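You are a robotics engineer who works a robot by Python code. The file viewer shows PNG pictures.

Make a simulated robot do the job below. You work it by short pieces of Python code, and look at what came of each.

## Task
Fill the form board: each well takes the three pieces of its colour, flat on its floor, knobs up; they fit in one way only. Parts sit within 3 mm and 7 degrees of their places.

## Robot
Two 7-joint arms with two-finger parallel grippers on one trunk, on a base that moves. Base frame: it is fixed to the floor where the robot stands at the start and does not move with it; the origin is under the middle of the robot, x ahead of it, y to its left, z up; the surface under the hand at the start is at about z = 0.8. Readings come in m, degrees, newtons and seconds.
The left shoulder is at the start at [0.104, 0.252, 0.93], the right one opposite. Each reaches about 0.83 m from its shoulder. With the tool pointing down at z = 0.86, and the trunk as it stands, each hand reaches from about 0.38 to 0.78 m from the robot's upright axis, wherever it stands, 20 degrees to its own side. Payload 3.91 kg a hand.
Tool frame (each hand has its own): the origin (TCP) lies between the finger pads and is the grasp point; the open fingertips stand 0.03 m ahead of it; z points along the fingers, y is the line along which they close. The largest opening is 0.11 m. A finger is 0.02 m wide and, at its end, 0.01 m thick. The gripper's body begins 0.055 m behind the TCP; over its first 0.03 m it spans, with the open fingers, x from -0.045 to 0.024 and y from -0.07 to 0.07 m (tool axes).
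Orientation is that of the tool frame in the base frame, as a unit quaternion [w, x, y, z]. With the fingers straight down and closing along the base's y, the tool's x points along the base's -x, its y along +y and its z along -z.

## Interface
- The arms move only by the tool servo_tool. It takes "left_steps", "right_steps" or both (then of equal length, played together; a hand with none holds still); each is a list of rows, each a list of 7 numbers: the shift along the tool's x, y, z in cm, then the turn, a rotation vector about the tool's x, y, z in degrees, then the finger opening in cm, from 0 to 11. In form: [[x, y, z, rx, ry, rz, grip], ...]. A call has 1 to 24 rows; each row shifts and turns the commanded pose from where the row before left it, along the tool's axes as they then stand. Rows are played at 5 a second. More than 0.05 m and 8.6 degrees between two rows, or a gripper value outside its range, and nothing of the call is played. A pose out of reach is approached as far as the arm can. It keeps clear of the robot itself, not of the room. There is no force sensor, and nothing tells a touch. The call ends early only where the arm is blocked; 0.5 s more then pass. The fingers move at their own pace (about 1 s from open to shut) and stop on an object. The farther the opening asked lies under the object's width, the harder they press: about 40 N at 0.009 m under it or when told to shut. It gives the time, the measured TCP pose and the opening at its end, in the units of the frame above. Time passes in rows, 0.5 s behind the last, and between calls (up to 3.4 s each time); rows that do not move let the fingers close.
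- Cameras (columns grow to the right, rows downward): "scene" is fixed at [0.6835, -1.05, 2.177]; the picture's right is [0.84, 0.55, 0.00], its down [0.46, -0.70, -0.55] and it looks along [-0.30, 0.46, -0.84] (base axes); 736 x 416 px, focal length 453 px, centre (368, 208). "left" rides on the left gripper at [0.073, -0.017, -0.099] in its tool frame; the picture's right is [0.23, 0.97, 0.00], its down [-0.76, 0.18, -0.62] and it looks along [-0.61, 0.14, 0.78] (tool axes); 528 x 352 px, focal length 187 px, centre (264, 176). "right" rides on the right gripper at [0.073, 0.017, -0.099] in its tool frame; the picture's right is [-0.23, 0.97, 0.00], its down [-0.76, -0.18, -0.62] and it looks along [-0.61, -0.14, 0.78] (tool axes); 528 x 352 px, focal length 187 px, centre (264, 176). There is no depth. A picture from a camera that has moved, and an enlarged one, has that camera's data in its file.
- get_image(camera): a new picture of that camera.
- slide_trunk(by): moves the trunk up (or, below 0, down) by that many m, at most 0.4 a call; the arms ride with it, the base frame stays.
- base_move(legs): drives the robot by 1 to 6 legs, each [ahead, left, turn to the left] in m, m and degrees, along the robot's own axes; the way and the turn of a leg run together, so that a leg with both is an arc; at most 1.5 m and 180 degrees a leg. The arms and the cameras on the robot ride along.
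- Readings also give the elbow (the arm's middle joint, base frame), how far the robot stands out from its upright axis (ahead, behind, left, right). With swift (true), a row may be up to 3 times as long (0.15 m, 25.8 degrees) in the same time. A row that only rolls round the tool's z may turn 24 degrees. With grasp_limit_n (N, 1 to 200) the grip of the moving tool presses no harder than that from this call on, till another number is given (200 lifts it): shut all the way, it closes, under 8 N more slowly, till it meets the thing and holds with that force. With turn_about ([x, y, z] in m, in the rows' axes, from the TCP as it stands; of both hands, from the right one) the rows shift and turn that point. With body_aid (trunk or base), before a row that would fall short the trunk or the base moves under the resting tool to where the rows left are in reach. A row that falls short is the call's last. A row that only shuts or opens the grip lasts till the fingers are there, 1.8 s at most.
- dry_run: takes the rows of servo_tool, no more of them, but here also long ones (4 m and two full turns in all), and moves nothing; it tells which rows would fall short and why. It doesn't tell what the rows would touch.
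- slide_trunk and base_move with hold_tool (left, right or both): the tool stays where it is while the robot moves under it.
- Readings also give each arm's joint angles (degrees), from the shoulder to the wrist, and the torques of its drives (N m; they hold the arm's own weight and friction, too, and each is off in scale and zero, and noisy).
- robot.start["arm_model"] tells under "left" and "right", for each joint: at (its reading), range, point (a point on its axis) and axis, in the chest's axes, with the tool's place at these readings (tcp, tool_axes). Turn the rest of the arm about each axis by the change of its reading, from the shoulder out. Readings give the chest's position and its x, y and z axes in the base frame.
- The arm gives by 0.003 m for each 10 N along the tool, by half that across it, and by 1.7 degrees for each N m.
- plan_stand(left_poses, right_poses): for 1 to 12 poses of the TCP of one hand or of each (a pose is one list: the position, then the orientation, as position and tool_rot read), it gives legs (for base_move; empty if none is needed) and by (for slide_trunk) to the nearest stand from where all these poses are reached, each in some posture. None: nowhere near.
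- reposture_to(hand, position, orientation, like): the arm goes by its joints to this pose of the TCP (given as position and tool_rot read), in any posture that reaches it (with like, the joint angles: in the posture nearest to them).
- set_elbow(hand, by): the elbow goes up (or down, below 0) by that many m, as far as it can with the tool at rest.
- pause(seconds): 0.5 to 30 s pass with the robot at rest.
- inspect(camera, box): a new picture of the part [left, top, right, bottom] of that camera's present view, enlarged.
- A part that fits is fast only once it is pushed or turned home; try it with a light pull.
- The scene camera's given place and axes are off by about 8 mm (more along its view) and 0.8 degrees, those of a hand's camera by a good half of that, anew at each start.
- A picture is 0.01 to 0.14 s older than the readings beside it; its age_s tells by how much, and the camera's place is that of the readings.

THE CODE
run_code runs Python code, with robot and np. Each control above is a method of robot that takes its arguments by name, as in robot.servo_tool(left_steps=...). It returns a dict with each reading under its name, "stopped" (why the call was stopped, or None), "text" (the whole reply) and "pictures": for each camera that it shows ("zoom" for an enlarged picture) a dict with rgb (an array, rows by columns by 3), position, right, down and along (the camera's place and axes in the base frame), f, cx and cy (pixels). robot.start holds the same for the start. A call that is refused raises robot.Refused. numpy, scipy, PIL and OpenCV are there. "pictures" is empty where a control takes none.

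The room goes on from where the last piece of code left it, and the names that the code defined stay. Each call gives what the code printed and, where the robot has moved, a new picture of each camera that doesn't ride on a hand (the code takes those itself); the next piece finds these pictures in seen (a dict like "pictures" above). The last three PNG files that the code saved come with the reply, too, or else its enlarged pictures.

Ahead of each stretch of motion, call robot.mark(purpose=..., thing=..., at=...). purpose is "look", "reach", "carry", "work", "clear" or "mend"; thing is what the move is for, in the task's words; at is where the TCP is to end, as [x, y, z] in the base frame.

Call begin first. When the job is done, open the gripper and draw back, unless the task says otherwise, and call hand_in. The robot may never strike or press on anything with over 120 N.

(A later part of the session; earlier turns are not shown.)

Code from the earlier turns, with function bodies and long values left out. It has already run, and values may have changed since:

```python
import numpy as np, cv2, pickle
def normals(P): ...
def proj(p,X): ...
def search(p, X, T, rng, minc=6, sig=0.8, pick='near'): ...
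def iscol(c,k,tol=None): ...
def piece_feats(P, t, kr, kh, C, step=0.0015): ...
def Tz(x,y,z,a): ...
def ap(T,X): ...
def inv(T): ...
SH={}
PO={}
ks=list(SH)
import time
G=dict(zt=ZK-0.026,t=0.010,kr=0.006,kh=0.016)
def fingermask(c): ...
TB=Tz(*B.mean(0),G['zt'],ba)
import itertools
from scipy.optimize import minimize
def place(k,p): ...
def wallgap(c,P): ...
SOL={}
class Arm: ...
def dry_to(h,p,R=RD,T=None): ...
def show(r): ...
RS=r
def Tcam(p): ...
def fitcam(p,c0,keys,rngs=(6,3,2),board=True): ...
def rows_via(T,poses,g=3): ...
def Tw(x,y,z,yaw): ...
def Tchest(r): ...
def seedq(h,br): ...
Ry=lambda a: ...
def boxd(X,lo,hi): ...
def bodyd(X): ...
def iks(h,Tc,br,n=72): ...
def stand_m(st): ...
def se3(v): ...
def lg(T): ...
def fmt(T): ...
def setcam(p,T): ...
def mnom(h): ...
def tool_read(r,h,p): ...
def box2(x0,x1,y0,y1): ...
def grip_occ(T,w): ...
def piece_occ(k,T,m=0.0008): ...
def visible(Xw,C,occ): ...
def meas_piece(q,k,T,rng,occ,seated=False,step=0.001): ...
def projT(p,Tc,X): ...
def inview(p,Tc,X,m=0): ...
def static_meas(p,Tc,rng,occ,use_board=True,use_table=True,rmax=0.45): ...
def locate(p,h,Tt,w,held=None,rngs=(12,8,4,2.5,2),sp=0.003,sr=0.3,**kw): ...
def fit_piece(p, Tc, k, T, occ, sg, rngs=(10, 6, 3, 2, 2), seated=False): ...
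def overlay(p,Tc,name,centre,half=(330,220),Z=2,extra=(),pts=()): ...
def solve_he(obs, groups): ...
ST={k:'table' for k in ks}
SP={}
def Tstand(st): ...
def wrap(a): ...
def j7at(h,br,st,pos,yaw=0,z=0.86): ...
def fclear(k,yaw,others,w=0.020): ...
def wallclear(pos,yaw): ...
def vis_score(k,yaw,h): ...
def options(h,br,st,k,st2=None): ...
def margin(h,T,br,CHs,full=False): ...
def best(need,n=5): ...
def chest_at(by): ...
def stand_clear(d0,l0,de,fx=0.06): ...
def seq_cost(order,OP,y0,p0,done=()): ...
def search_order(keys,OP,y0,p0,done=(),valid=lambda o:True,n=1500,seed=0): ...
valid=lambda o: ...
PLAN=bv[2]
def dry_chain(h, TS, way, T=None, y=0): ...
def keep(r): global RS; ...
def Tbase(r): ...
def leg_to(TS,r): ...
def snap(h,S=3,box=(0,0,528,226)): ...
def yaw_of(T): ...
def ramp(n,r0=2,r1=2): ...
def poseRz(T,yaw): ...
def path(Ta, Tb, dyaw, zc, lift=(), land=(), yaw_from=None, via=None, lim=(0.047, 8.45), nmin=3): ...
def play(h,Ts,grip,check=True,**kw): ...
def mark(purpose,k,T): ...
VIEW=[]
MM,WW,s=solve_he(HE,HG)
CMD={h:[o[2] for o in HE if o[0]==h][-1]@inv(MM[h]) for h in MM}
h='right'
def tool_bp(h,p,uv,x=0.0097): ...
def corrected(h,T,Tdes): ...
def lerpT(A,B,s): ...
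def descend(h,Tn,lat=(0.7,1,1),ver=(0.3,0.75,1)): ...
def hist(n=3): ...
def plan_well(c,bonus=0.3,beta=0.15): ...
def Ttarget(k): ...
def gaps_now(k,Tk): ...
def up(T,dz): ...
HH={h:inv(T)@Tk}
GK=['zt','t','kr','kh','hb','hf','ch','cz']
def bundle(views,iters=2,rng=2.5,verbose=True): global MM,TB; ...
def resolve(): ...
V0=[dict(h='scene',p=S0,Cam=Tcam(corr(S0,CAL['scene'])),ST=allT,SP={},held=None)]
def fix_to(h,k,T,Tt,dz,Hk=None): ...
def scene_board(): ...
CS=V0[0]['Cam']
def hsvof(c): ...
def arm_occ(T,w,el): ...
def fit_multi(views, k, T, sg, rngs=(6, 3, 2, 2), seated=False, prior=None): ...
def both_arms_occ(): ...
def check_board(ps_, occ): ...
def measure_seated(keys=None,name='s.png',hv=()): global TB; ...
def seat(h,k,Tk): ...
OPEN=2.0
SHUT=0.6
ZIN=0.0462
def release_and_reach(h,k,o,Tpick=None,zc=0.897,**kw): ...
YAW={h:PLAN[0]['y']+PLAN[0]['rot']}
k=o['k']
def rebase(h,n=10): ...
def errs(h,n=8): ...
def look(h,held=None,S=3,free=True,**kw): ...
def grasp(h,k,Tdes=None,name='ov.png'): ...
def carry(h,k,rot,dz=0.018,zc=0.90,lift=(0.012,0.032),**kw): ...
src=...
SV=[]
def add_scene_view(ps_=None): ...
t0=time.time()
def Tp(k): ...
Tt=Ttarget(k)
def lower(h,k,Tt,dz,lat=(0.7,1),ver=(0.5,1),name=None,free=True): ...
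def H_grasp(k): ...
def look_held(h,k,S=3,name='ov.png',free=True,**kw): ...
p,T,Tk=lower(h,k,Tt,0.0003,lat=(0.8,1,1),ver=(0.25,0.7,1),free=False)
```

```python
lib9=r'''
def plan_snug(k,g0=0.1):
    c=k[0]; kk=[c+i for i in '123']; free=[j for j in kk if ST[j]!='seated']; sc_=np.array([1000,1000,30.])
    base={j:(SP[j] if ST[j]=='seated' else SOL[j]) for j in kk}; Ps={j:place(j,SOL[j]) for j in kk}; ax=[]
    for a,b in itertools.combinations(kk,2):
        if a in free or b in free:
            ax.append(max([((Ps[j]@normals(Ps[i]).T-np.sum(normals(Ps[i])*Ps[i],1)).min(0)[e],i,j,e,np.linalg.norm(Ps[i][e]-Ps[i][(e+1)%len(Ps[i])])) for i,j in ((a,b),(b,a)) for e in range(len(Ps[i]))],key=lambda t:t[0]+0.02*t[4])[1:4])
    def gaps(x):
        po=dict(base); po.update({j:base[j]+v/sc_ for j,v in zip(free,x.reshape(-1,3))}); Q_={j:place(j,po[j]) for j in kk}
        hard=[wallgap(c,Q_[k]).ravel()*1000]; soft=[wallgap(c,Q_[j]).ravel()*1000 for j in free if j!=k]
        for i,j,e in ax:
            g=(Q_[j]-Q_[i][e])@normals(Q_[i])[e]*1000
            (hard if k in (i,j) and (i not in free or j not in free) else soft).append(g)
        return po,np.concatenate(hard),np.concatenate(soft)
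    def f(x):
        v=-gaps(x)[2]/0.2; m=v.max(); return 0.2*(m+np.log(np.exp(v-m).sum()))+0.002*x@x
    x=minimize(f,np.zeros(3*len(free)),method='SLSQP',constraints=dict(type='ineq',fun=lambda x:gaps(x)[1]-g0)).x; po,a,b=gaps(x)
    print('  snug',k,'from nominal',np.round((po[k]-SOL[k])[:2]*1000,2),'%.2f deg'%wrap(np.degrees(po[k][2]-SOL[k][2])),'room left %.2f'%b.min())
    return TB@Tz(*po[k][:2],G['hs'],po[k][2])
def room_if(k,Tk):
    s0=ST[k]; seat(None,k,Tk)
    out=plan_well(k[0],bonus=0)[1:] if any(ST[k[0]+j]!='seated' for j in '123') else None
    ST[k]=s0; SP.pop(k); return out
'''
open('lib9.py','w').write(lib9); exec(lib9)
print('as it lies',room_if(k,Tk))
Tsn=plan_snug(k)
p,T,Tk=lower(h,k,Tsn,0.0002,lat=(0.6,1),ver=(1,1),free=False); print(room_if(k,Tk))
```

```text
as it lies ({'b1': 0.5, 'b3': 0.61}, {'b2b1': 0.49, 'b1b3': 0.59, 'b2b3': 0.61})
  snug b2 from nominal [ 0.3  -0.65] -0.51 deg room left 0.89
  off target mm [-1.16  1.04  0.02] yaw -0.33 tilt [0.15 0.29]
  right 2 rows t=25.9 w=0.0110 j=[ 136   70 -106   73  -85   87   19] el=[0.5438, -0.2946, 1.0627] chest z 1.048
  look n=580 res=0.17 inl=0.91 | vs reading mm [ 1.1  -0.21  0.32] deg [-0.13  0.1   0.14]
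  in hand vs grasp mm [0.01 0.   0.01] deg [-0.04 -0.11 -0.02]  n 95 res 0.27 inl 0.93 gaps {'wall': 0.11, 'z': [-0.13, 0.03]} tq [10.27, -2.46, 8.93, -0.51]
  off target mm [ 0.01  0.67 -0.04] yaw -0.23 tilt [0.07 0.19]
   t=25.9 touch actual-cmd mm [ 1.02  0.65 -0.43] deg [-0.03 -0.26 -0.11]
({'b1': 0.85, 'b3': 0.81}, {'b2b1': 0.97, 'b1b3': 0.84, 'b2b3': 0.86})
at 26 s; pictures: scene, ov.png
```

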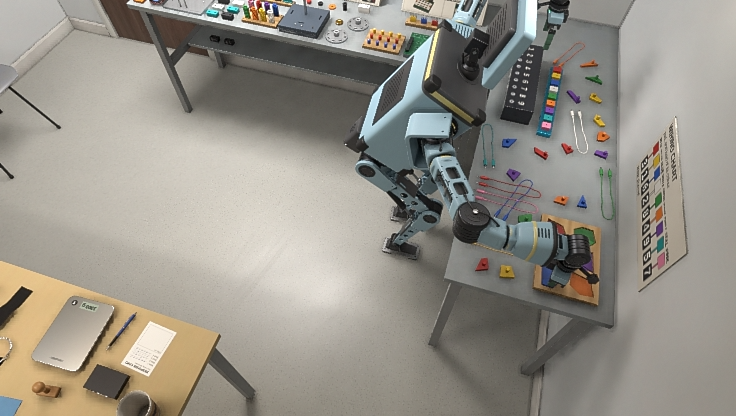

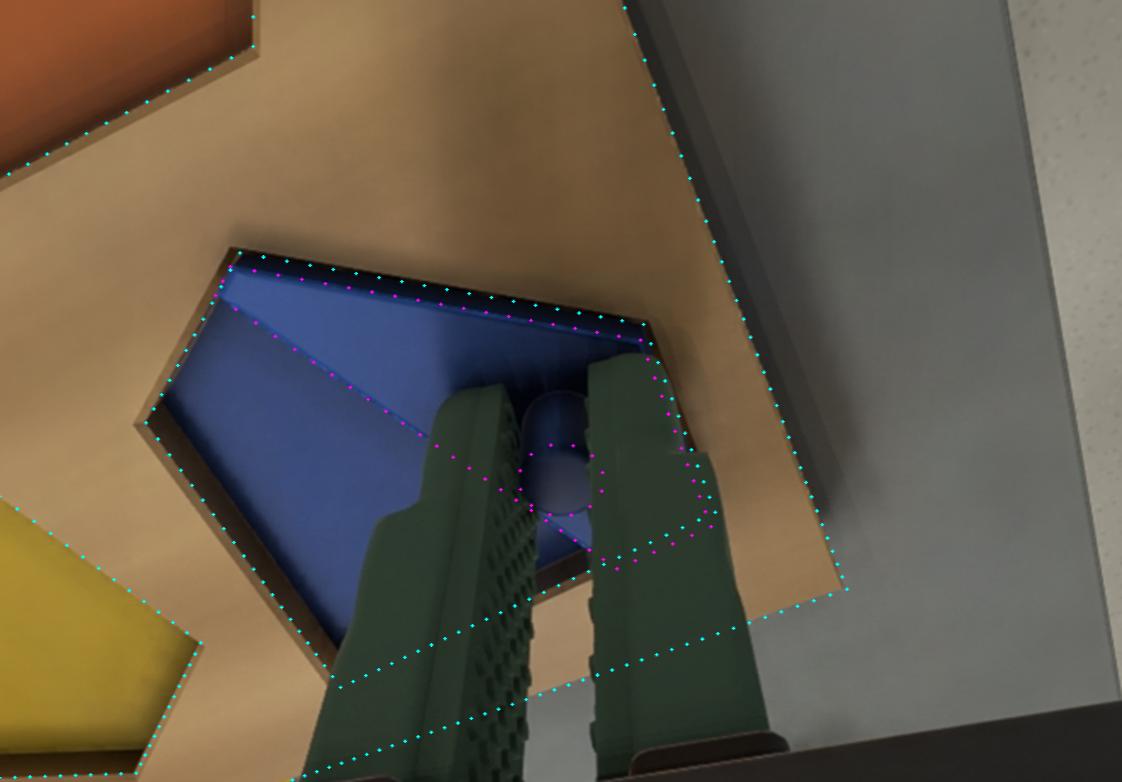

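```python
def next_piece(h,k,Tk,o,**kw):
    seat(h,k,Tk); rebase(h); release_and_reach(h,k,o,**kw)
    ps_=measure_seated([j for j in (k,)+tuple(k[0]+i for i in '123' if k[0]+i!=k) if ST[j]=='seated']); add_scene_view(ps_)
    p,T,info=look(h); errs(h,1); return o['k']
o=PLAN[2]; k=next_piece(h,k,Tk,o)
grasp(h,k); errs(h,1)
```

```text
right 1 rows t=26.4 w=0.0199 j=[ 136   70 -106   73  -85   87   19] el=[0.5438, -0.2946, 1.0627] chest z 1.048
  right 18 rows t=30.5 w=0.0199 j=[140   8 -98 114 -78  79 121] el=[0.6079, 0.0386, 1.1108] chest z 1.037
  board shift mm -0.07 -0.01 deg 0.005 n=850
  b2 n=[165] res=[0.18] moved 0.12 -0.29 mm 0.27 deg | from nominal 0.61 -0.30 mm -0.47 deg | free fit z [-0.23, 0.06] | {'wall': 0.05}
  look n=205 res=0.16 inl=0.83 | vs reading mm [0.91 0.33 0.73] deg [-0.01  0.02  0.01]
   t=30.5 free actual-cmd mm [ 0.12  1.41 -1.28] deg [-0.07 -0.25 -0.13]
  piece vs model mm [ 0.03 -0.03  0.08] deg [0.   0.   0.03] res 0.16 205
  right 4 rows t=32.0 w=0.0109 j=[ 138    8 -100  115  -81   77  121] el=[0.6074, 0.0376, 1.1004] chest z 1.037
  look n=0 res=9.00 inl=0.00 | vs reading mm [-0.  0.  0.] deg [-0.  0.  0.]
  at grasp mm [-1.33  1.35 -0.5 ] deg [ 0.04 -0.26 -0.05] [11.71, 0.92, 8.78] [11.4, 1.49, 9.14]
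  gripped: moved mm [-1.58 -0.82 -0.17] deg [ 0.07 -0.04  0.13] res 0.20 182 in hand [-0.1071 -0.638  46.8689]
   t=32.0 touch actual-cmd mm [-1.09 -0.05 -0.78] deg [-0.06  0.02 -0.08]
at 32 s; pictures: scene, s.png, ov.png
```

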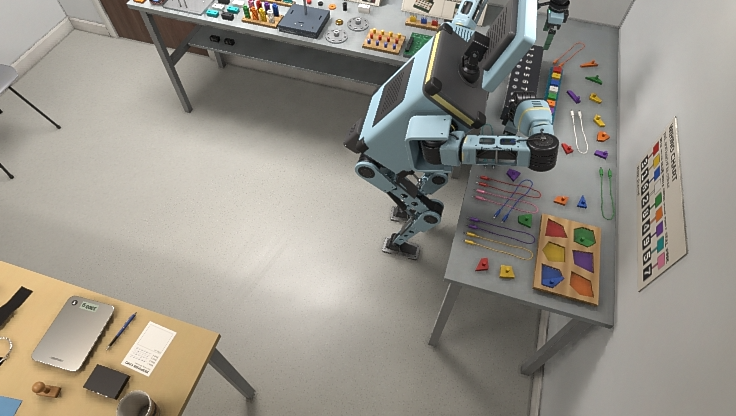

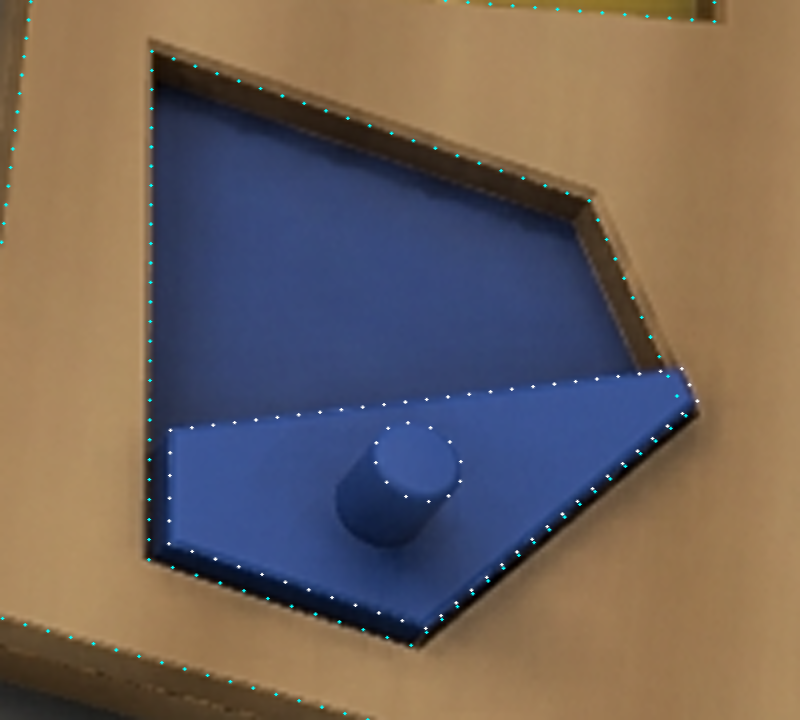

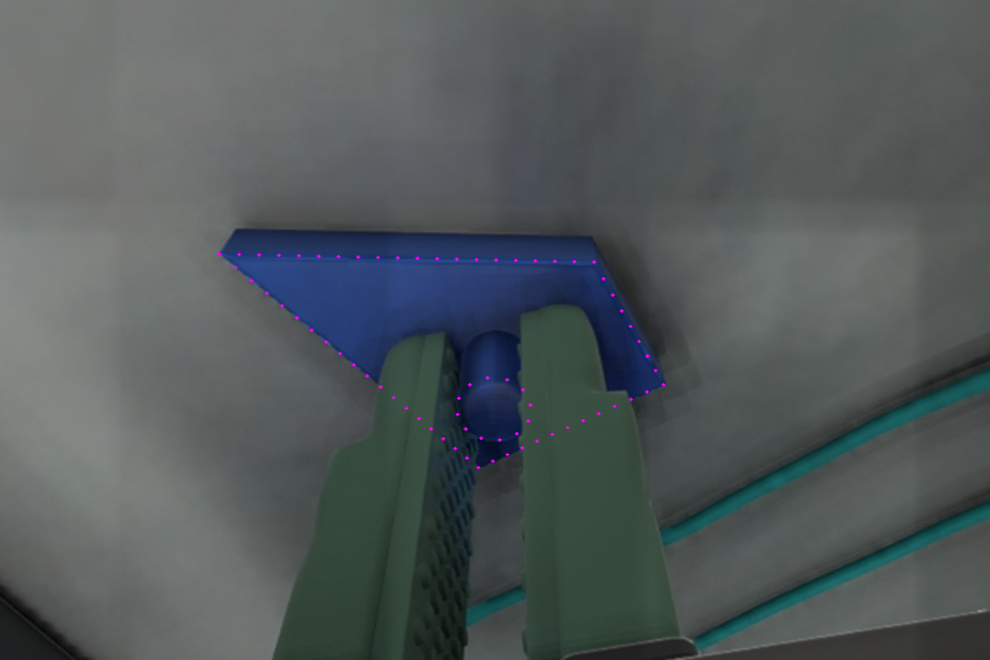

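```python
def refine(h,it=2,verbose=False):
    global TB0
    bundle(V0+VIEW+SV,it,verbose=verbose); resolve(); rebase(h); v=VIEW[-1]
    print('  G',{a:round(G[a]*1000,2) for a in GK})
    if v['held']: HH[h]=v['held'][1]; print('  in hand',HH[h][:3,3]*1000)
    return v['T']
refine(h)
Tt=carry(h,k,o['rot'])
p,T,Tk,info=look_held(h,k); fix_to(h,k,T,Tt,0); errs(h,1)
```

```text
play {'r': 0.9, 'y': 0.66, 'g': 0.7, 'b': 0.64, 'o': 0.58, 'p': 0.75}
  G {'zt': 797.64, 't': 10.76, 'kr': 5.78, 'kh': 15.54, 'hb': 18.78, 'hf': 11.07, 'ch': 0.75, 'cz': 1.01, 'hs': 11.95}
  in hand [ 0.2163 -0.5554 46.9529]
  plan b1 wall {'b1': 0.82, 'b3': 0.76} between {'b2b1': 1.32, 'b1b3': 1.07, 'b2b3': 1.16}
  right 18 rows t=36.1 w=0.0109 j=[131  68 -94  77 -88  93 -86] el=[0.5513, -0.2811, 1.0484] chest z 1.044
  look n=961 res=0.26 inl=0.83 | vs reading mm [-0.98 -0.1  -0.77] deg [-0.   -0.12 -0.09]
  in hand vs grasp mm [ 0.31 -0.4   0.12] deg [ 0.01 -0.01  0.35] SLIP n 191 res 0.37 inl 0.82 gaps {'wall': 0.25, 'b2': 0.88, 'z': [16.86, 16.99]} tq [11.21, -0.94, 9.34, 0.33]
  off target mm [ 0.58  0.05 16.92] yaw 0.35 tilt [0.1  0.14]
   t=36.1 free actual-cmd mm [ 0.34 -0.25 -1.19] deg [-0.17  0.02  0.  ]
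at 36 s; pictures: scene, ov.png
```

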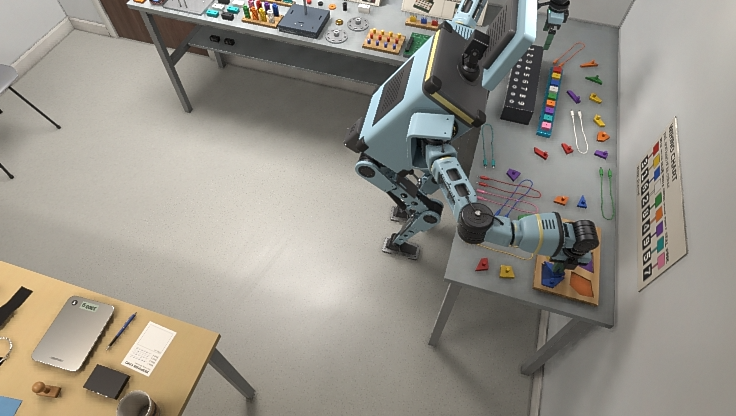

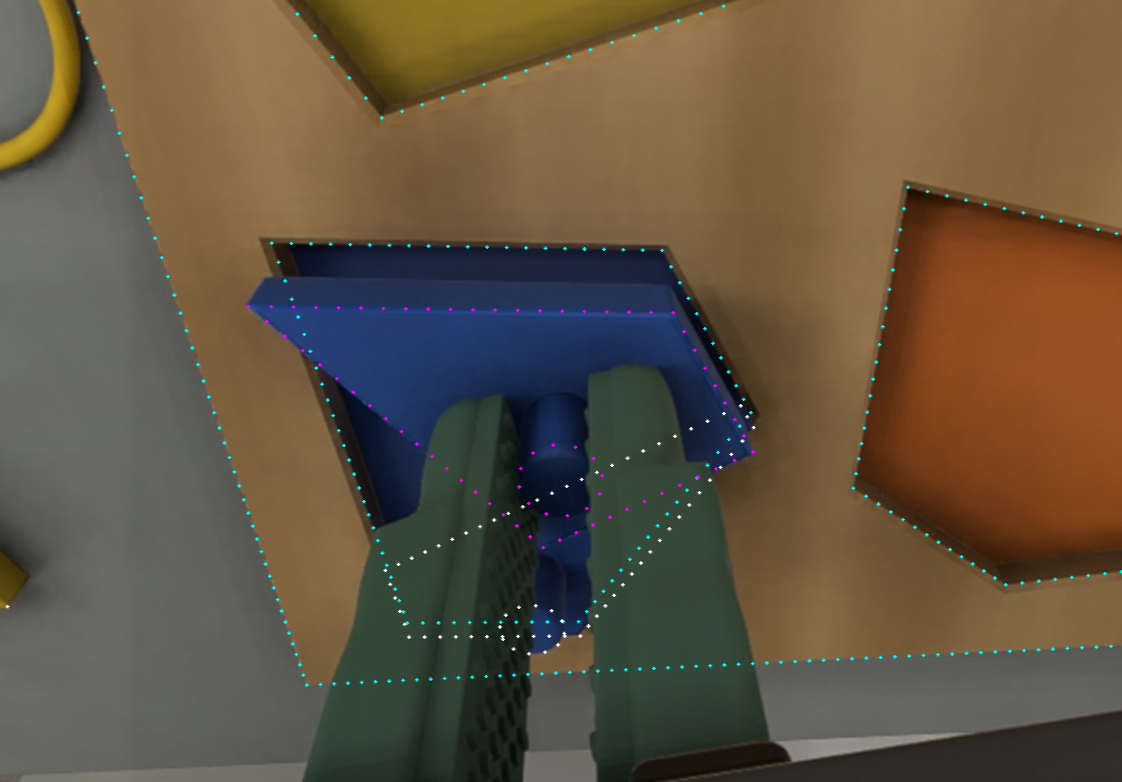

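```python
def insert(h,k,Tt,Tend,dz=0.0003,over=0.0):
    T=VIEW[-1]['T']; z0=(T@HH[h])[2,3]-Tt[2,3]
    A=fix_to(h,k,T,Tt,0.0); B=fix_to(h,k,T,Tend,dz); C=CMD[h]
    zs=[z0-(z0-0.0128)*0.6 if z0>0.0135 else z0-0.0005,min(z0-0.0025,0.0118),0.0070,0.0028]
    Ts=[]
    for s_,z in zip((0.8,1,1,1),zs):
        T_=lerpT(C,A,s_); T_[2,3]=A[2,3]+z; Ts.append(T_)
    T_=lerpT(A,B,0.7); T_[2,3]=A[2,3]+0.001; Ts+=[T_,B]
    play(h,Ts,SHUT)
    p,T,Tk,info=look_held(h,k,free=False); fix_to(h,k,T,Tend,0); errs(h,1); print('  room',room_if(k,Tk)); return p,T,Tk
Tsn=plan_snug(k,0.0)
p,T,Tk=insert(h,k,Tt,Tsn)
```

```text
snug b1 from nominal [0.64 0.75] -0.13 deg room left 1.28
  off target mm [ 0.58  0.05 16.92] yaw 0.35 tilt [0.1  0.14]
  off target mm [ 0.22 -0.81 16.92] yaw 0.45 tilt [0.09 0.14]
  right 6 rows t=37.6 w=0.0109 j=[129  68 -95  77 -89  91 -85] el=[0.5488, -0.2844, 1.0445] chest z 1.044
  look n=861 res=0.26 inl=0.79 | vs reading mm [-0.37 -0.75 -1.06] deg [-0.06 -0.03 -0.  ]
  in hand vs grasp mm [-0.26 -0.47  0.04] deg [0.29 1.13 1.12] SLIP n 141 res 0.27 inl 0.76 gaps {'wall': 0.24, 'b2': 1.1, 'z': [0.52, 1.64]} tq [11.39, -1.42, 9.47, -0.31]
  off target mm [-0.07 -0.67  1.05] yaw 0.83 tilt [0.52 1.37]
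   t=37.6 touch actual-cmd mm [ 0.08 -0.31 -0.36] deg [-0.3   0.13  0.06]
  room ({'b3': 0.9}, {'b1b3': 0.88, 'b2b3': 0.98})
at 38 s; pictures: scene, ov.png
```

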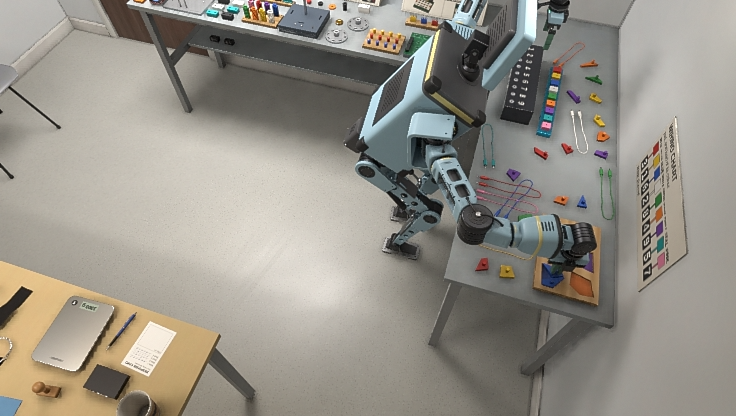

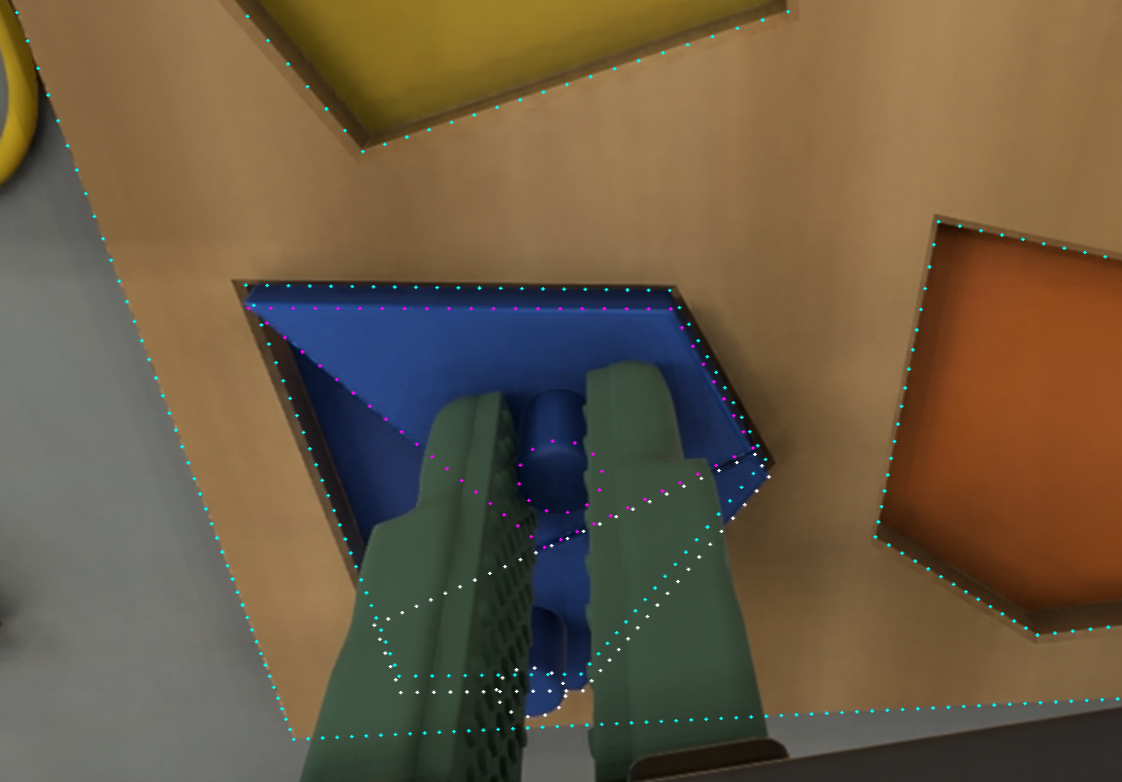

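```python
lib10=r'''
BEV=[0.0007]
def feat_pts(F,P,t,kr,kh):
    X=np.zeros((len(F),3)); T=X.copy(); k=F[:,0]; m=len(P)
    e=(k<2)|(k==5); i=F[e,1].astype(int); d=P[(i+1)%m]-P[i]; u=d/np.linalg.norm(d,axis=1)[:,None]; up_=(k[e]==5)
    X[e,:2]=P[i]+d*F[e,2:3]+BEV[0]*up_[:,None]*np.c_[-u[:,1],u[:,0]]; X[e,2]=t*(k[e]!=1)+BEV[0]*up_; T[e,:2]=u
    e=~e; a=F[e,2]; X[e,0]=kr*np.cos(a); X[e,1]=kr*np.sin(a); T[e,0]=-np.sin(a); T[e,1]=np.cos(a)
    X[k==2,2]=t+kh; X[k==3,2]=t+BEV[0]; X[k==4,2]=t+kh*F[k==4,1]; T[k==4]=[0,0,1]
    return X,T
def meas_piece(q,k,T,rng,occ,seated=False,step=0.001):
    P_=SH[k]; C=ap(inv(T),q['position']); F=piece_feats(P_,G['t'],G['kr'],G['kh'],C,step)
    if seated: F=F[F[:,0]!=1]
    X,D=feat_pts(F,P_,G['t'],G['kr'],G['kh']); Xw=ap(T,X)
    F2=F.copy(); F2[F[:,0]==0,0]=5; X2,_=feat_pts(F2,P_,G['t'],G['kr'],G['kh'])
    uv,n,ok,c0,c1,g=search(q,Xw,D@T[:3,:3].T,rng,minc=1.5)
    a,b=iscol(c0,k[0]),iscol(c1,k[0])
    r1=np.sum((proj(q,Xw)-uv)*n,1); r2=np.sum((proj(q,ap(T,X2))-uv)*n,1); sp=np.abs(r1-r2)
    sw=(F[:,0]==0)&(np.abs(r2)<np.abs(r1))&(sp>1.2)&((a&b)|seated)
    F=np.where(sw[:,None],F2,F); X=np.where(sw[:,None],X2,X)
    ok&=(a|b)&~fingermask(c0)&~fingermask(c1)&visible(Xw,q['position'],occ)
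    w=np.where(a&b,0.5,1.0)*np.clip(g/5,0.3,1)*np.where((F[:,0]==2)&(F[:,3]==0),0.4,1)*np.where(F[:,0]==3,0.5,1)
    return F[ok],X[ok],uv[ok],n[ok],w[ok]
def look_held(h,k,S=3,name='ov.png',free=True,redo=False,**kw):
    if redo: v=VIEW[-1]; p,T,info=v['p'],v['T'],None
    else: p,T,info=look(h,held=(k,HH[h]),S=S,free=free,**kw)
    fr=[v for v in VIEW[:-1] if v['held'] and v['held'][0]==k and (v.get('free',True) or v.get('ontable'))][-1]; H0=fr['held'][1]; first=fr.get('ontable',False)
    occ=grip_occ(T,RS[h+'_width']); sg=[0.004,0.004,0.02,0.0006,0.0006,0.0001] if first else [0.002,0.002,0.01,0.0002,0.0002,0.0001]
    cand=[fit_piece(p,T@MM[h],k,T@H0,occ,sg,rngs=rn,seated=not free) for rn in ((2,2,2),(5,3,2,2))]
    Tk,fi=max(cand,key=lambda c:c[1]['n']*c[1]['inl']); d=inv(H0)@inv(T)@Tk
    print('  in hand change',fmt(d),'n',fi['n'],'res %.2f inl %.2f'%(fi['res'],fi['inl']),'gaps',gaps_now(k,Tk),'tq',RS[h+'_joint torques'][:4])
    HH[h]=inv(T)@Tk; VIEW[-1]['held']=(k,HH[h].copy())
    if name: overlay(p,T@MM[h],name,Tk[:3,3],half=(260,190),Z=2.2,extra=[(k,Tk,(255,0,255))])
    return p,T,Tk,info
'''
open('lib10.py','w').write(lib10); exec(lib10)
VIEW[-1]['held']=(k,VIEW[-2]['held'][1].copy())
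src=open('lib6b.py').read().replace("[0.004,0.004,0.03,0.0003,0.0003,0.00007]","[0.006,0.006,0.03,0.0005,0.0005,0.00007]").replace("meas_piece(q,k,Tc@Hc,rng,occ,step=0.0015)","meas_piece(q,k,Tc@Hc,2,occ,seated=not(v.get('free',True) or v.get('ontable')),step=0.0015)")
open('lib6b.py','w').write(src); exec(src)
refine(h,3,True)
for v in VIEW[-4:]: print(v['t'],fmt(inv(v['Tr'])@WW[0]@v['T']),(fmt(inv(H_grasp(k))@v['held'][1]),gaps_now(k,v['T']@v['held'][1])) if v['held'] else '')
p,T,Tk,info=look_held(h,k,free=False,redo=True); print(room_if(k,Tk))
```

```text
BA 26091 med 0.113 {'zt': 797.74, 't': 10.74, 'kr': 5.87, 'kh': 15.56, 'hb': 18.76, 'hf': 11.07, 'ch': 0.75, 'cz': 1.0, 'hs': 11.88} max dS 0.26 dB 0.55
BA 26042 med 0.111 {'zt': 797.87, 't': 10.73, 'kr': 5.87, 'kh': 15.56, 'hb': 18.77, 'hf': 11.08, 'ch': 0.76, 'cz': 1.01, 'hs': 11.86} max dS 0.06 dB 0.24
BA 26032 med 0.110 {'zt': 797.96, 't': 10.73, 'kr': 5.87, 'kh': 15.56, 'hb': 18.78, 'hf': 11.09, 'ch': 0.76, 'cz': 1.01, 'hs': 11.86} max dS 0.04 dB 0.18
fingers [ 9.7433 55.4653 31.1575]
left [ 0.0814 -0.0195 -0.1014] mm [-0.86 -5.07 -7.37] deg [0.01 0.16 0.21]
right [ 0.0679  0.0186 -0.0916] mm [ 3.08 -0.72  8.64] deg [0.37 0.18 0.34]
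W mm [-1.79 -1.2  -0.27] deg [-0.03 -0.01  0.12]
play {'r': 0.85, 'y': 0.67, 'g': 0.68, 'b': 0.65, 'o': 0.55, 'p': 0.78}
  G {'zt': 797.96, 't': 10.73, 'kr': 5.87, 'kh': 15.56, 'hb': 18.78, 'hf': 11.09, 'ch': 0.76, 'cz': 1.01, 'hs': 11.86}
  in hand [ 0.7401 -0.0424 45.9683]
30.5 mm [0.22 0.13 0.37] deg [-0.    0.01  0.  ] 
32.0 mm [ 0.   -0.    0.38] deg [-0.   -0.01  0.  ] ('mm [0. 0. 0.] deg [-0. -0. -0.]', {'wall': -535.19, 'b2': 583.01, 'z': [-11.88, -11.81]})
36.1 mm [-0.77 -0.01 -0.6 ] deg [ 0.03 -0.05 -0.08] ('mm [0.28 0.01 0.01] deg [ 0.03 -0.02  0.09]', {'wall': 0.21, 'b2': 1.16, 'z': [17.78, 17.95]})
37.6 mm [-0.16 -0.66 -0.9 ] deg [-0.02  0.02  0.01] ('mm [0.32 0.11 0.01] deg [ 0.06 -0.01  0.38]', {'wall': -0.09, 'b2': 2.09, 'z': [1.9, 2.22]})
  in hand change mm [0.05 0.08 0.03] deg [ 0.02 -0.    0.27] n 111 res 0.22 inl 0.98 gaps {'wall': -0.13, 'b2': 2.1, 'z': [1.94, 2.25]} tq [11.39, -1.42, 9.47, -0.31]
({'b3': 1.22}, {'b1b3': 1.23, 'b2b3': 1.3})
at 38 s; pictures: ov.png
```

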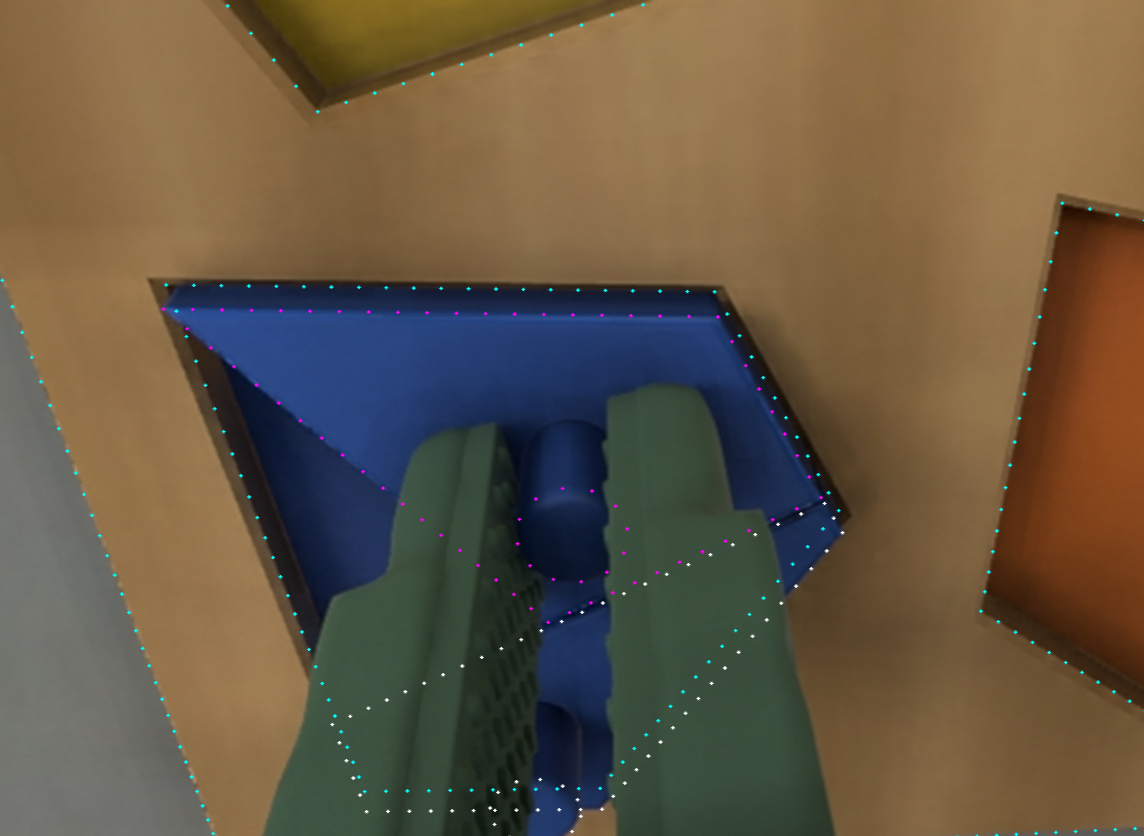

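```python
def two_view(h,k,name='s.png'):
    v=VIEW[-1]; T=v['T']; ps_=scene_board(); Tk=T@HH[h]; o=both_arms_occ()
    for j in ks:
        if ST[j]=='seated': o+=piece_occ(j,Tp(j),0.0003)
    Tk2,fi=fit_multi([(v['p'],T@MM[h],grip_occ(T,v['w']),1,0.7),(ps_,CS,o,0.8,1.5)],k,Tk,[0.003,0.003,0.02,0.002,0.002,0.002],rngs=(3,2,2,2),seated=not v['free'])
    print('  two views',fi['n'],fi['res'],fmt(inv(Tk)@Tk2),gaps_now(k,Tk2))
    if name: overlay(ps_,CS,name,Tk[:3,3],half=(100,90),Z=4.5,extra=[(k,Tk,(255,0,255))])
    return Tk2,fi
Tk2,fi=two_view(h,k)
```

```text
two views [110, 84] [0.22, 0.29] mm [-0.13 -0.02 -0.29] deg [0.01 0.   0.12] {'wall': 0.09, 'b2': 1.94, 'z': [1.65, 1.97]}
at 38 s; pictures: s.png
```

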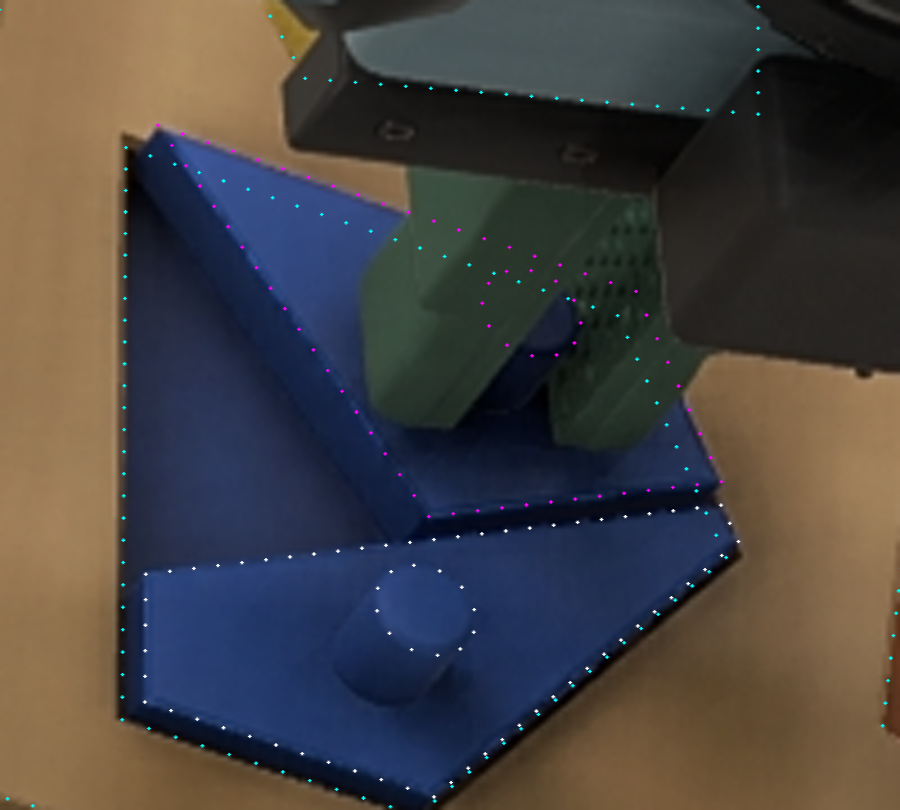

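```python
def release_and_reach(h,k,o,Tpick=None,zc=0.897,settle=0,**kw):
    k2=o['k']; Tp_=Tw(*PO[k2][:2],G['zt']+ZIN,o['y']) if Tpick is None else Tpick
    let_go(h,k,settle)
    Ts=path(CMD[h],up(Tp_,0.026),o['y']-YAW[h],zc,lift=(0.012,0.03),**kw); YAW[h]=o['y']
    mark('reach',k2,Tp_); play(h,Ts,OPEN)
def let_go(h,k,settle=0):
    if settle>0.0005:
        A=up(CMD[h],-settle); play(h,[A,A.copy(),A.copy()],[SHUT,SHUT,OPEN],check=False)
    else:
        mark('clear',k,up(CMD[h],0.03)); play(h,[CMD[h].copy()],OPEN,check=False)
o=PLAN[3]; k=next_piece(h,k,Tk2,o,settle=0.0014)
grasp(h,k); errs(h,1); refine(h)
```

```text
right 3 rows t=38.9 w=0.0197 j=[129  68 -94  77 -89  91 -85] el=[0.5523, -0.2854, 1.0423] chest z 1.044
  right 14 rows t=42.1 w=0.0197 j=[135  39 -95 128 -82  86  -4] el=[0.624, -0.1341, 1.0743] chest z 1.038
  board shift mm -0.05 -0.02 deg 0.002 n=794
  b1 n=[213] res=[0.16] moved -0.14 0.05 mm 0.12 deg | from nominal 0.19 1.01 mm 0.32 deg | free fit z [-0.56, -0.04] | {'wall': 0.13, 'b2': 2.02}
  b2 n=[164] res=[0.15] moved 0.00 0.00 mm 0.08 deg | from nominal 0.56 -0.36 mm -0.02 deg | free fit z [-0.17, -0.07] | {'wall': -0.02, 'b1': 2.0}
  look n=224 res=0.14 inl=0.84 | vs reading mm [-0.02 -0.08  0.1 ] deg [ 0.03  0.02 -0.06]
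   t=42.1 free actual-cmd mm [-0.41 -0.12 -3.6 ] deg [-0.13  0.11 -0.05]
  piece vs model mm [-0.    0.   -0.02] deg [-0.    0.   -0.06] res 0.17 178
  right 4 rows t=43.6 w=0.0106 j=[133  39 -97 128 -86  85  -4] el=[0.625, -0.1325, 1.0634] chest z 1.038
  look n=0 res=9.00 inl=0.00 | vs reading mm [0. 0. 0.] deg [-0.  0. -0.]
  at grasp mm [ 1.12  1.44 -2.99] deg [-0.34  0.01  0.08] [11.28, 0.3, 8.04] [11.06, 0.1, 8.79]
  gripped: moved mm [0.69 1.26 0.01] deg [ 0.09  0.01 -0.17] res 0.10 132 in hand [-0.2862 -0.5759 49.1745]
   t=43.6 touch actual-cmd mm [ 0.43  1.51 -0.61] deg [ 0.03 -0.19 -0.13]
play {'r': 0.86, 'y': 0.67, 'g': 0.69, 'b': 0.66, 'o': 0.56, 'p': 0.78}
  G {'zt': 798.09, 't': 10.73, 'kr': 5.87, 'kh': 15.56, 'hb': 18.8, 'hf': 11.11, 'ch': 0.76, 'cz': 1.02, 'hs': 11.83}
  in hand [-0.2507 -0.5448 49.117 ]
at 44 s; pictures: scene, s.png, ov.png
```

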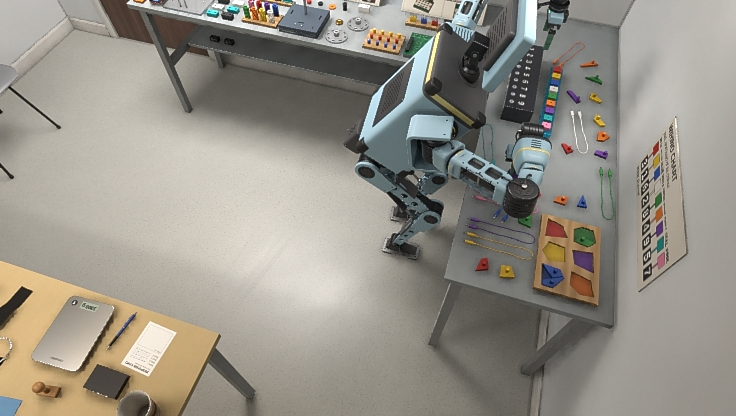

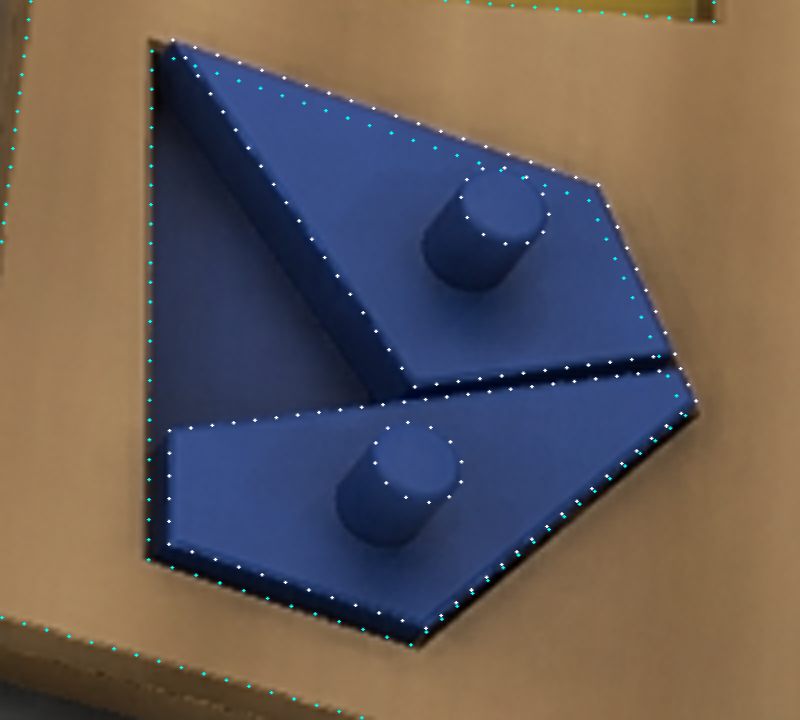

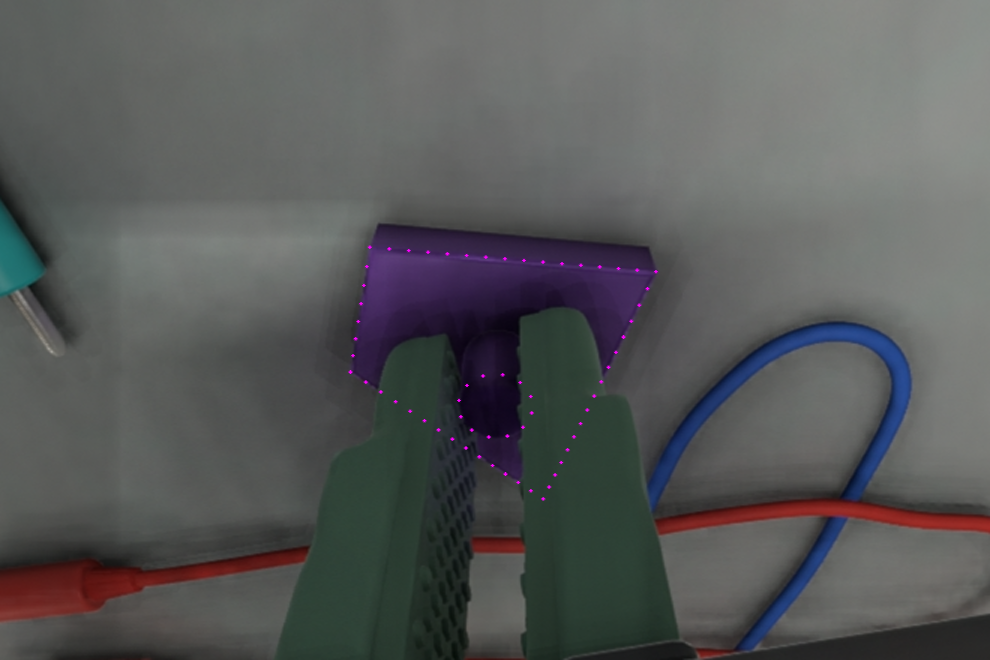

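```python
src=open('lib4.py').read(); a=src.index('def path('); b=src.index('def play(')
exec(src[a:b].replace("np.clip(1-(n-i)/k1,0,1)**2","np.sin(np.pi/2*np.clip(1-(n-i)/(k1+1),0,1))**2.5"))
def carry(h,k,rot,dz=0.0165,zc=0.90,lift=(0.012,0.032),**kw):
    Tt=Ttarget(k); Tb=up(Tt,dz)@inv(HH[h]); YAW[h]+=rot
    Ts=path(CMD[h],Tb,rot,zc,lift=lift,land=(0.012,0.004),yaw_from=1,**kw)
    mark('carry',k,Tt@inv(HH[h])); play(h,Ts,SHUT); return Tt
def release_and_reach(h,k,o,Tpick=None,zc=0.897,settle=0,**kw):
    k2=o['k']; Tp_=Tw(*PO[k2][:2],G['zt']+ZIN,o['y']) if Tpick is None else Tpick
    let_go(h,k,settle)
    Ts=path(CMD[h],up(Tp_,0.024),o['y']-YAW[h],zc,lift=(0.012,0.03),land=(0.005,),**kw); YAW[h]=o['y']
    mark('reach',k2,Tp_); play(h,Ts,OPEN)
Tt=carry(h,k,o['rot'])
p,T,Tk,info=look_held(h,k); fix_to(h,k,T,Tt,0); errs(h,1)
keep(robot.pause(seconds=0.5))
p,T,Tk,info=look_held(h,k); fix_to(h,k,T,Tt,0); errs(h,1); two_view(h,k);
```

```text
plan p1 wall {'p1': 0.75, 'p2': 0.75, 'p3': 0.68} between {'p2p1': 1.05, 'p3p1': 1.06, 'p3p2': 1.13}
  right 15 rows t=47.1 w=0.0106 j=[ 129   49  -93   57  -88   92 -116] el=[0.6082, -0.1918, 1.0526] chest z 1.044
  look n=494 res=0.17 inl=0.88 | vs reading mm [-0.29 -0.21  0.1 ] deg [0.08 0.07 0.03]
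  in hand change mm [-0.05  0.07  0.03] deg [ 0.15 -0.01  0.07] n 134 res 0.24 inl 0.83 gaps {'wall': 0.3, 'z': [16.79, 16.9]} tq [14.17, -0.41, 7.51, 0.15]
  off target mm [-0.52 -0.26 16.85] yaw -0.10 tilt [0.09 0.06]
   t=47.1 free actual-cmd mm [-0.42 -0.22  0.32] deg [-0.09  0.03 -0.17]
  look n=496 res=0.16 inl=0.88 | vs reading mm [-0.29 -0.19  0.15] deg [ 0.07  0.03 -0.02]
  in hand change mm [0.01 0.02 0.03] deg [ 0.04  0.   -0.  ] n 133 res 0.22 inl 0.83 gaps {'wall': 0.22, 'z': [16.64, 16.8]} tq [14.75, -0.03, 7.63, -0.36]
  off target mm [-0.47 -0.49 16.73] yaw -0.13 tilt [0.15 0.06]
   t=47.6 free actual-cmd mm [-0.36 -0.49  0.17] deg [-0.07  0.04 -0.2 ]
  two views [135, 154] [0.23, 0.21] mm [0.04 0.17 0.36] deg [ 0.05 -0.09  0.15] {'wall': 0.24, 'z': [17.0, 17.17]}
at 48 s; pictures: scene, ov.png, s.png
```

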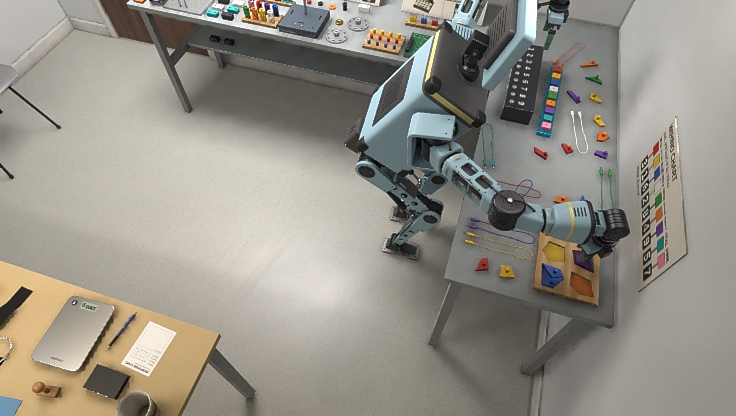

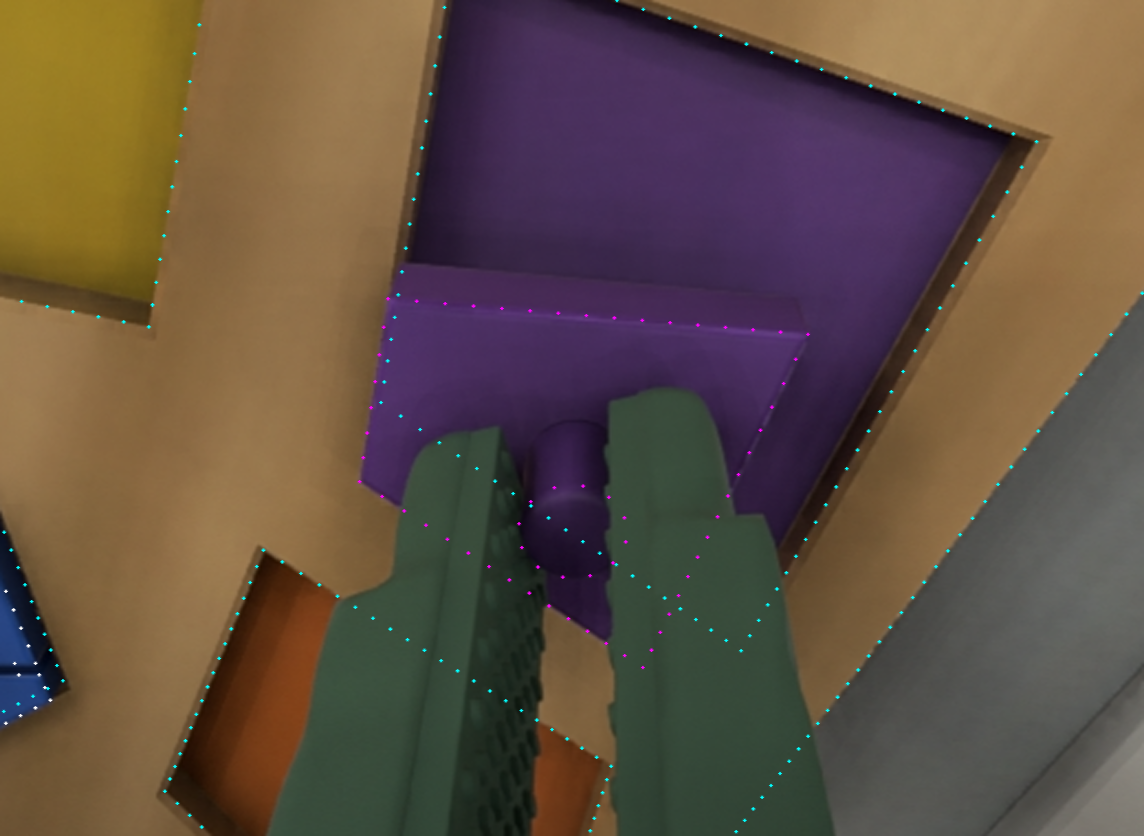

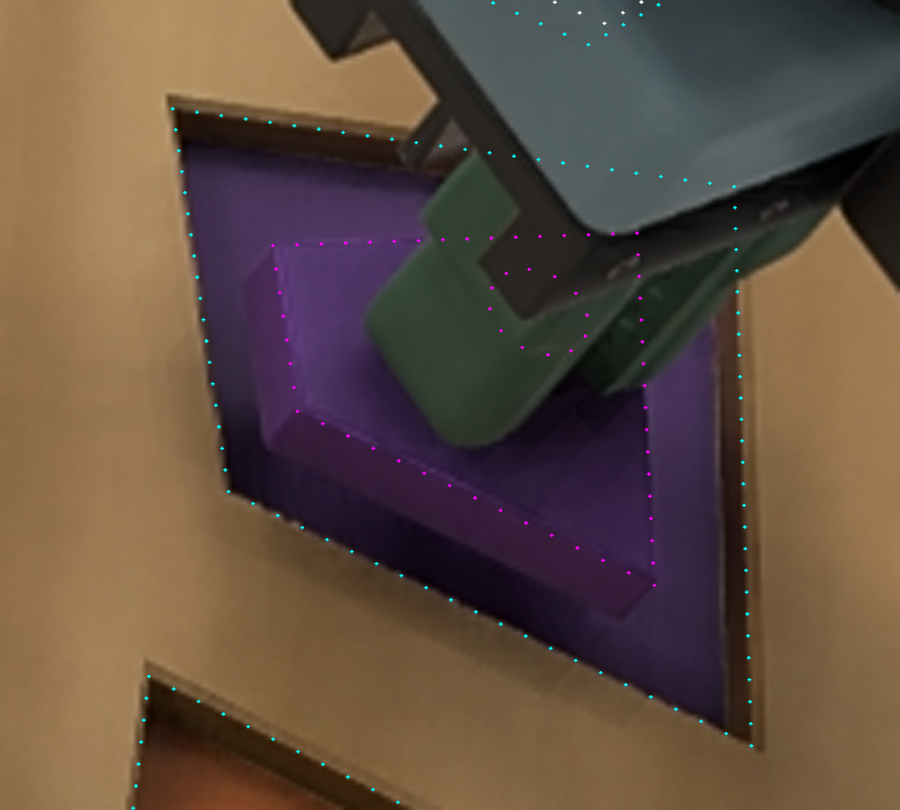

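```python
Tsn=plan_snug(k,0.05)
p,T,Tk=insert(h,k,Tt,Tsn,dz=0.0)
```

```text
snug p1 from nominal [-0.46 -0.64] -0.00 deg room left 0.76
  off target mm [-0.47 -0.49 16.73] yaw -0.13 tilt [0.15 0.06]
  off target mm [-0.36  0.24 16.73] yaw -0.18 tilt [0.15 0.06]
  right 6 rows t=49.1 w=0.0106 j=[ 127   49  -93   57  -88   90 -116] el=[0.6083, -0.1923, 1.0413] chest z 1.044
  look n=477 res=0.19 inl=0.86 | vs reading mm [-0.09 -0.23 -0.01] deg [ 0.09  0.08 -0.01]
  in hand change mm [-0.01  0.03  0.04] deg [ 0.01 -0.   -0.11] n 92 res 0.21 inl 0.82 gaps {'wall': -0.01, 'z': [-0.32, -0.22]} tq [15.19, -0.8, 7.71, -0.15]
  off target mm [-0.32  0.07 -0.26] yaw -0.33 tilt [0.11 0.03]
   t=49.1 touch actual-cmd mm [-0.69 -0.42 -0.13] deg [-0.1  -0.01 -0.41]
  room ({'p2': 0.88, 'p3': 0.76}, {'p2p1': 1.0, 'p3p1': 1.43, 'p3p2': 0.88})
at 49 s; pictures: scene, ov.png
```

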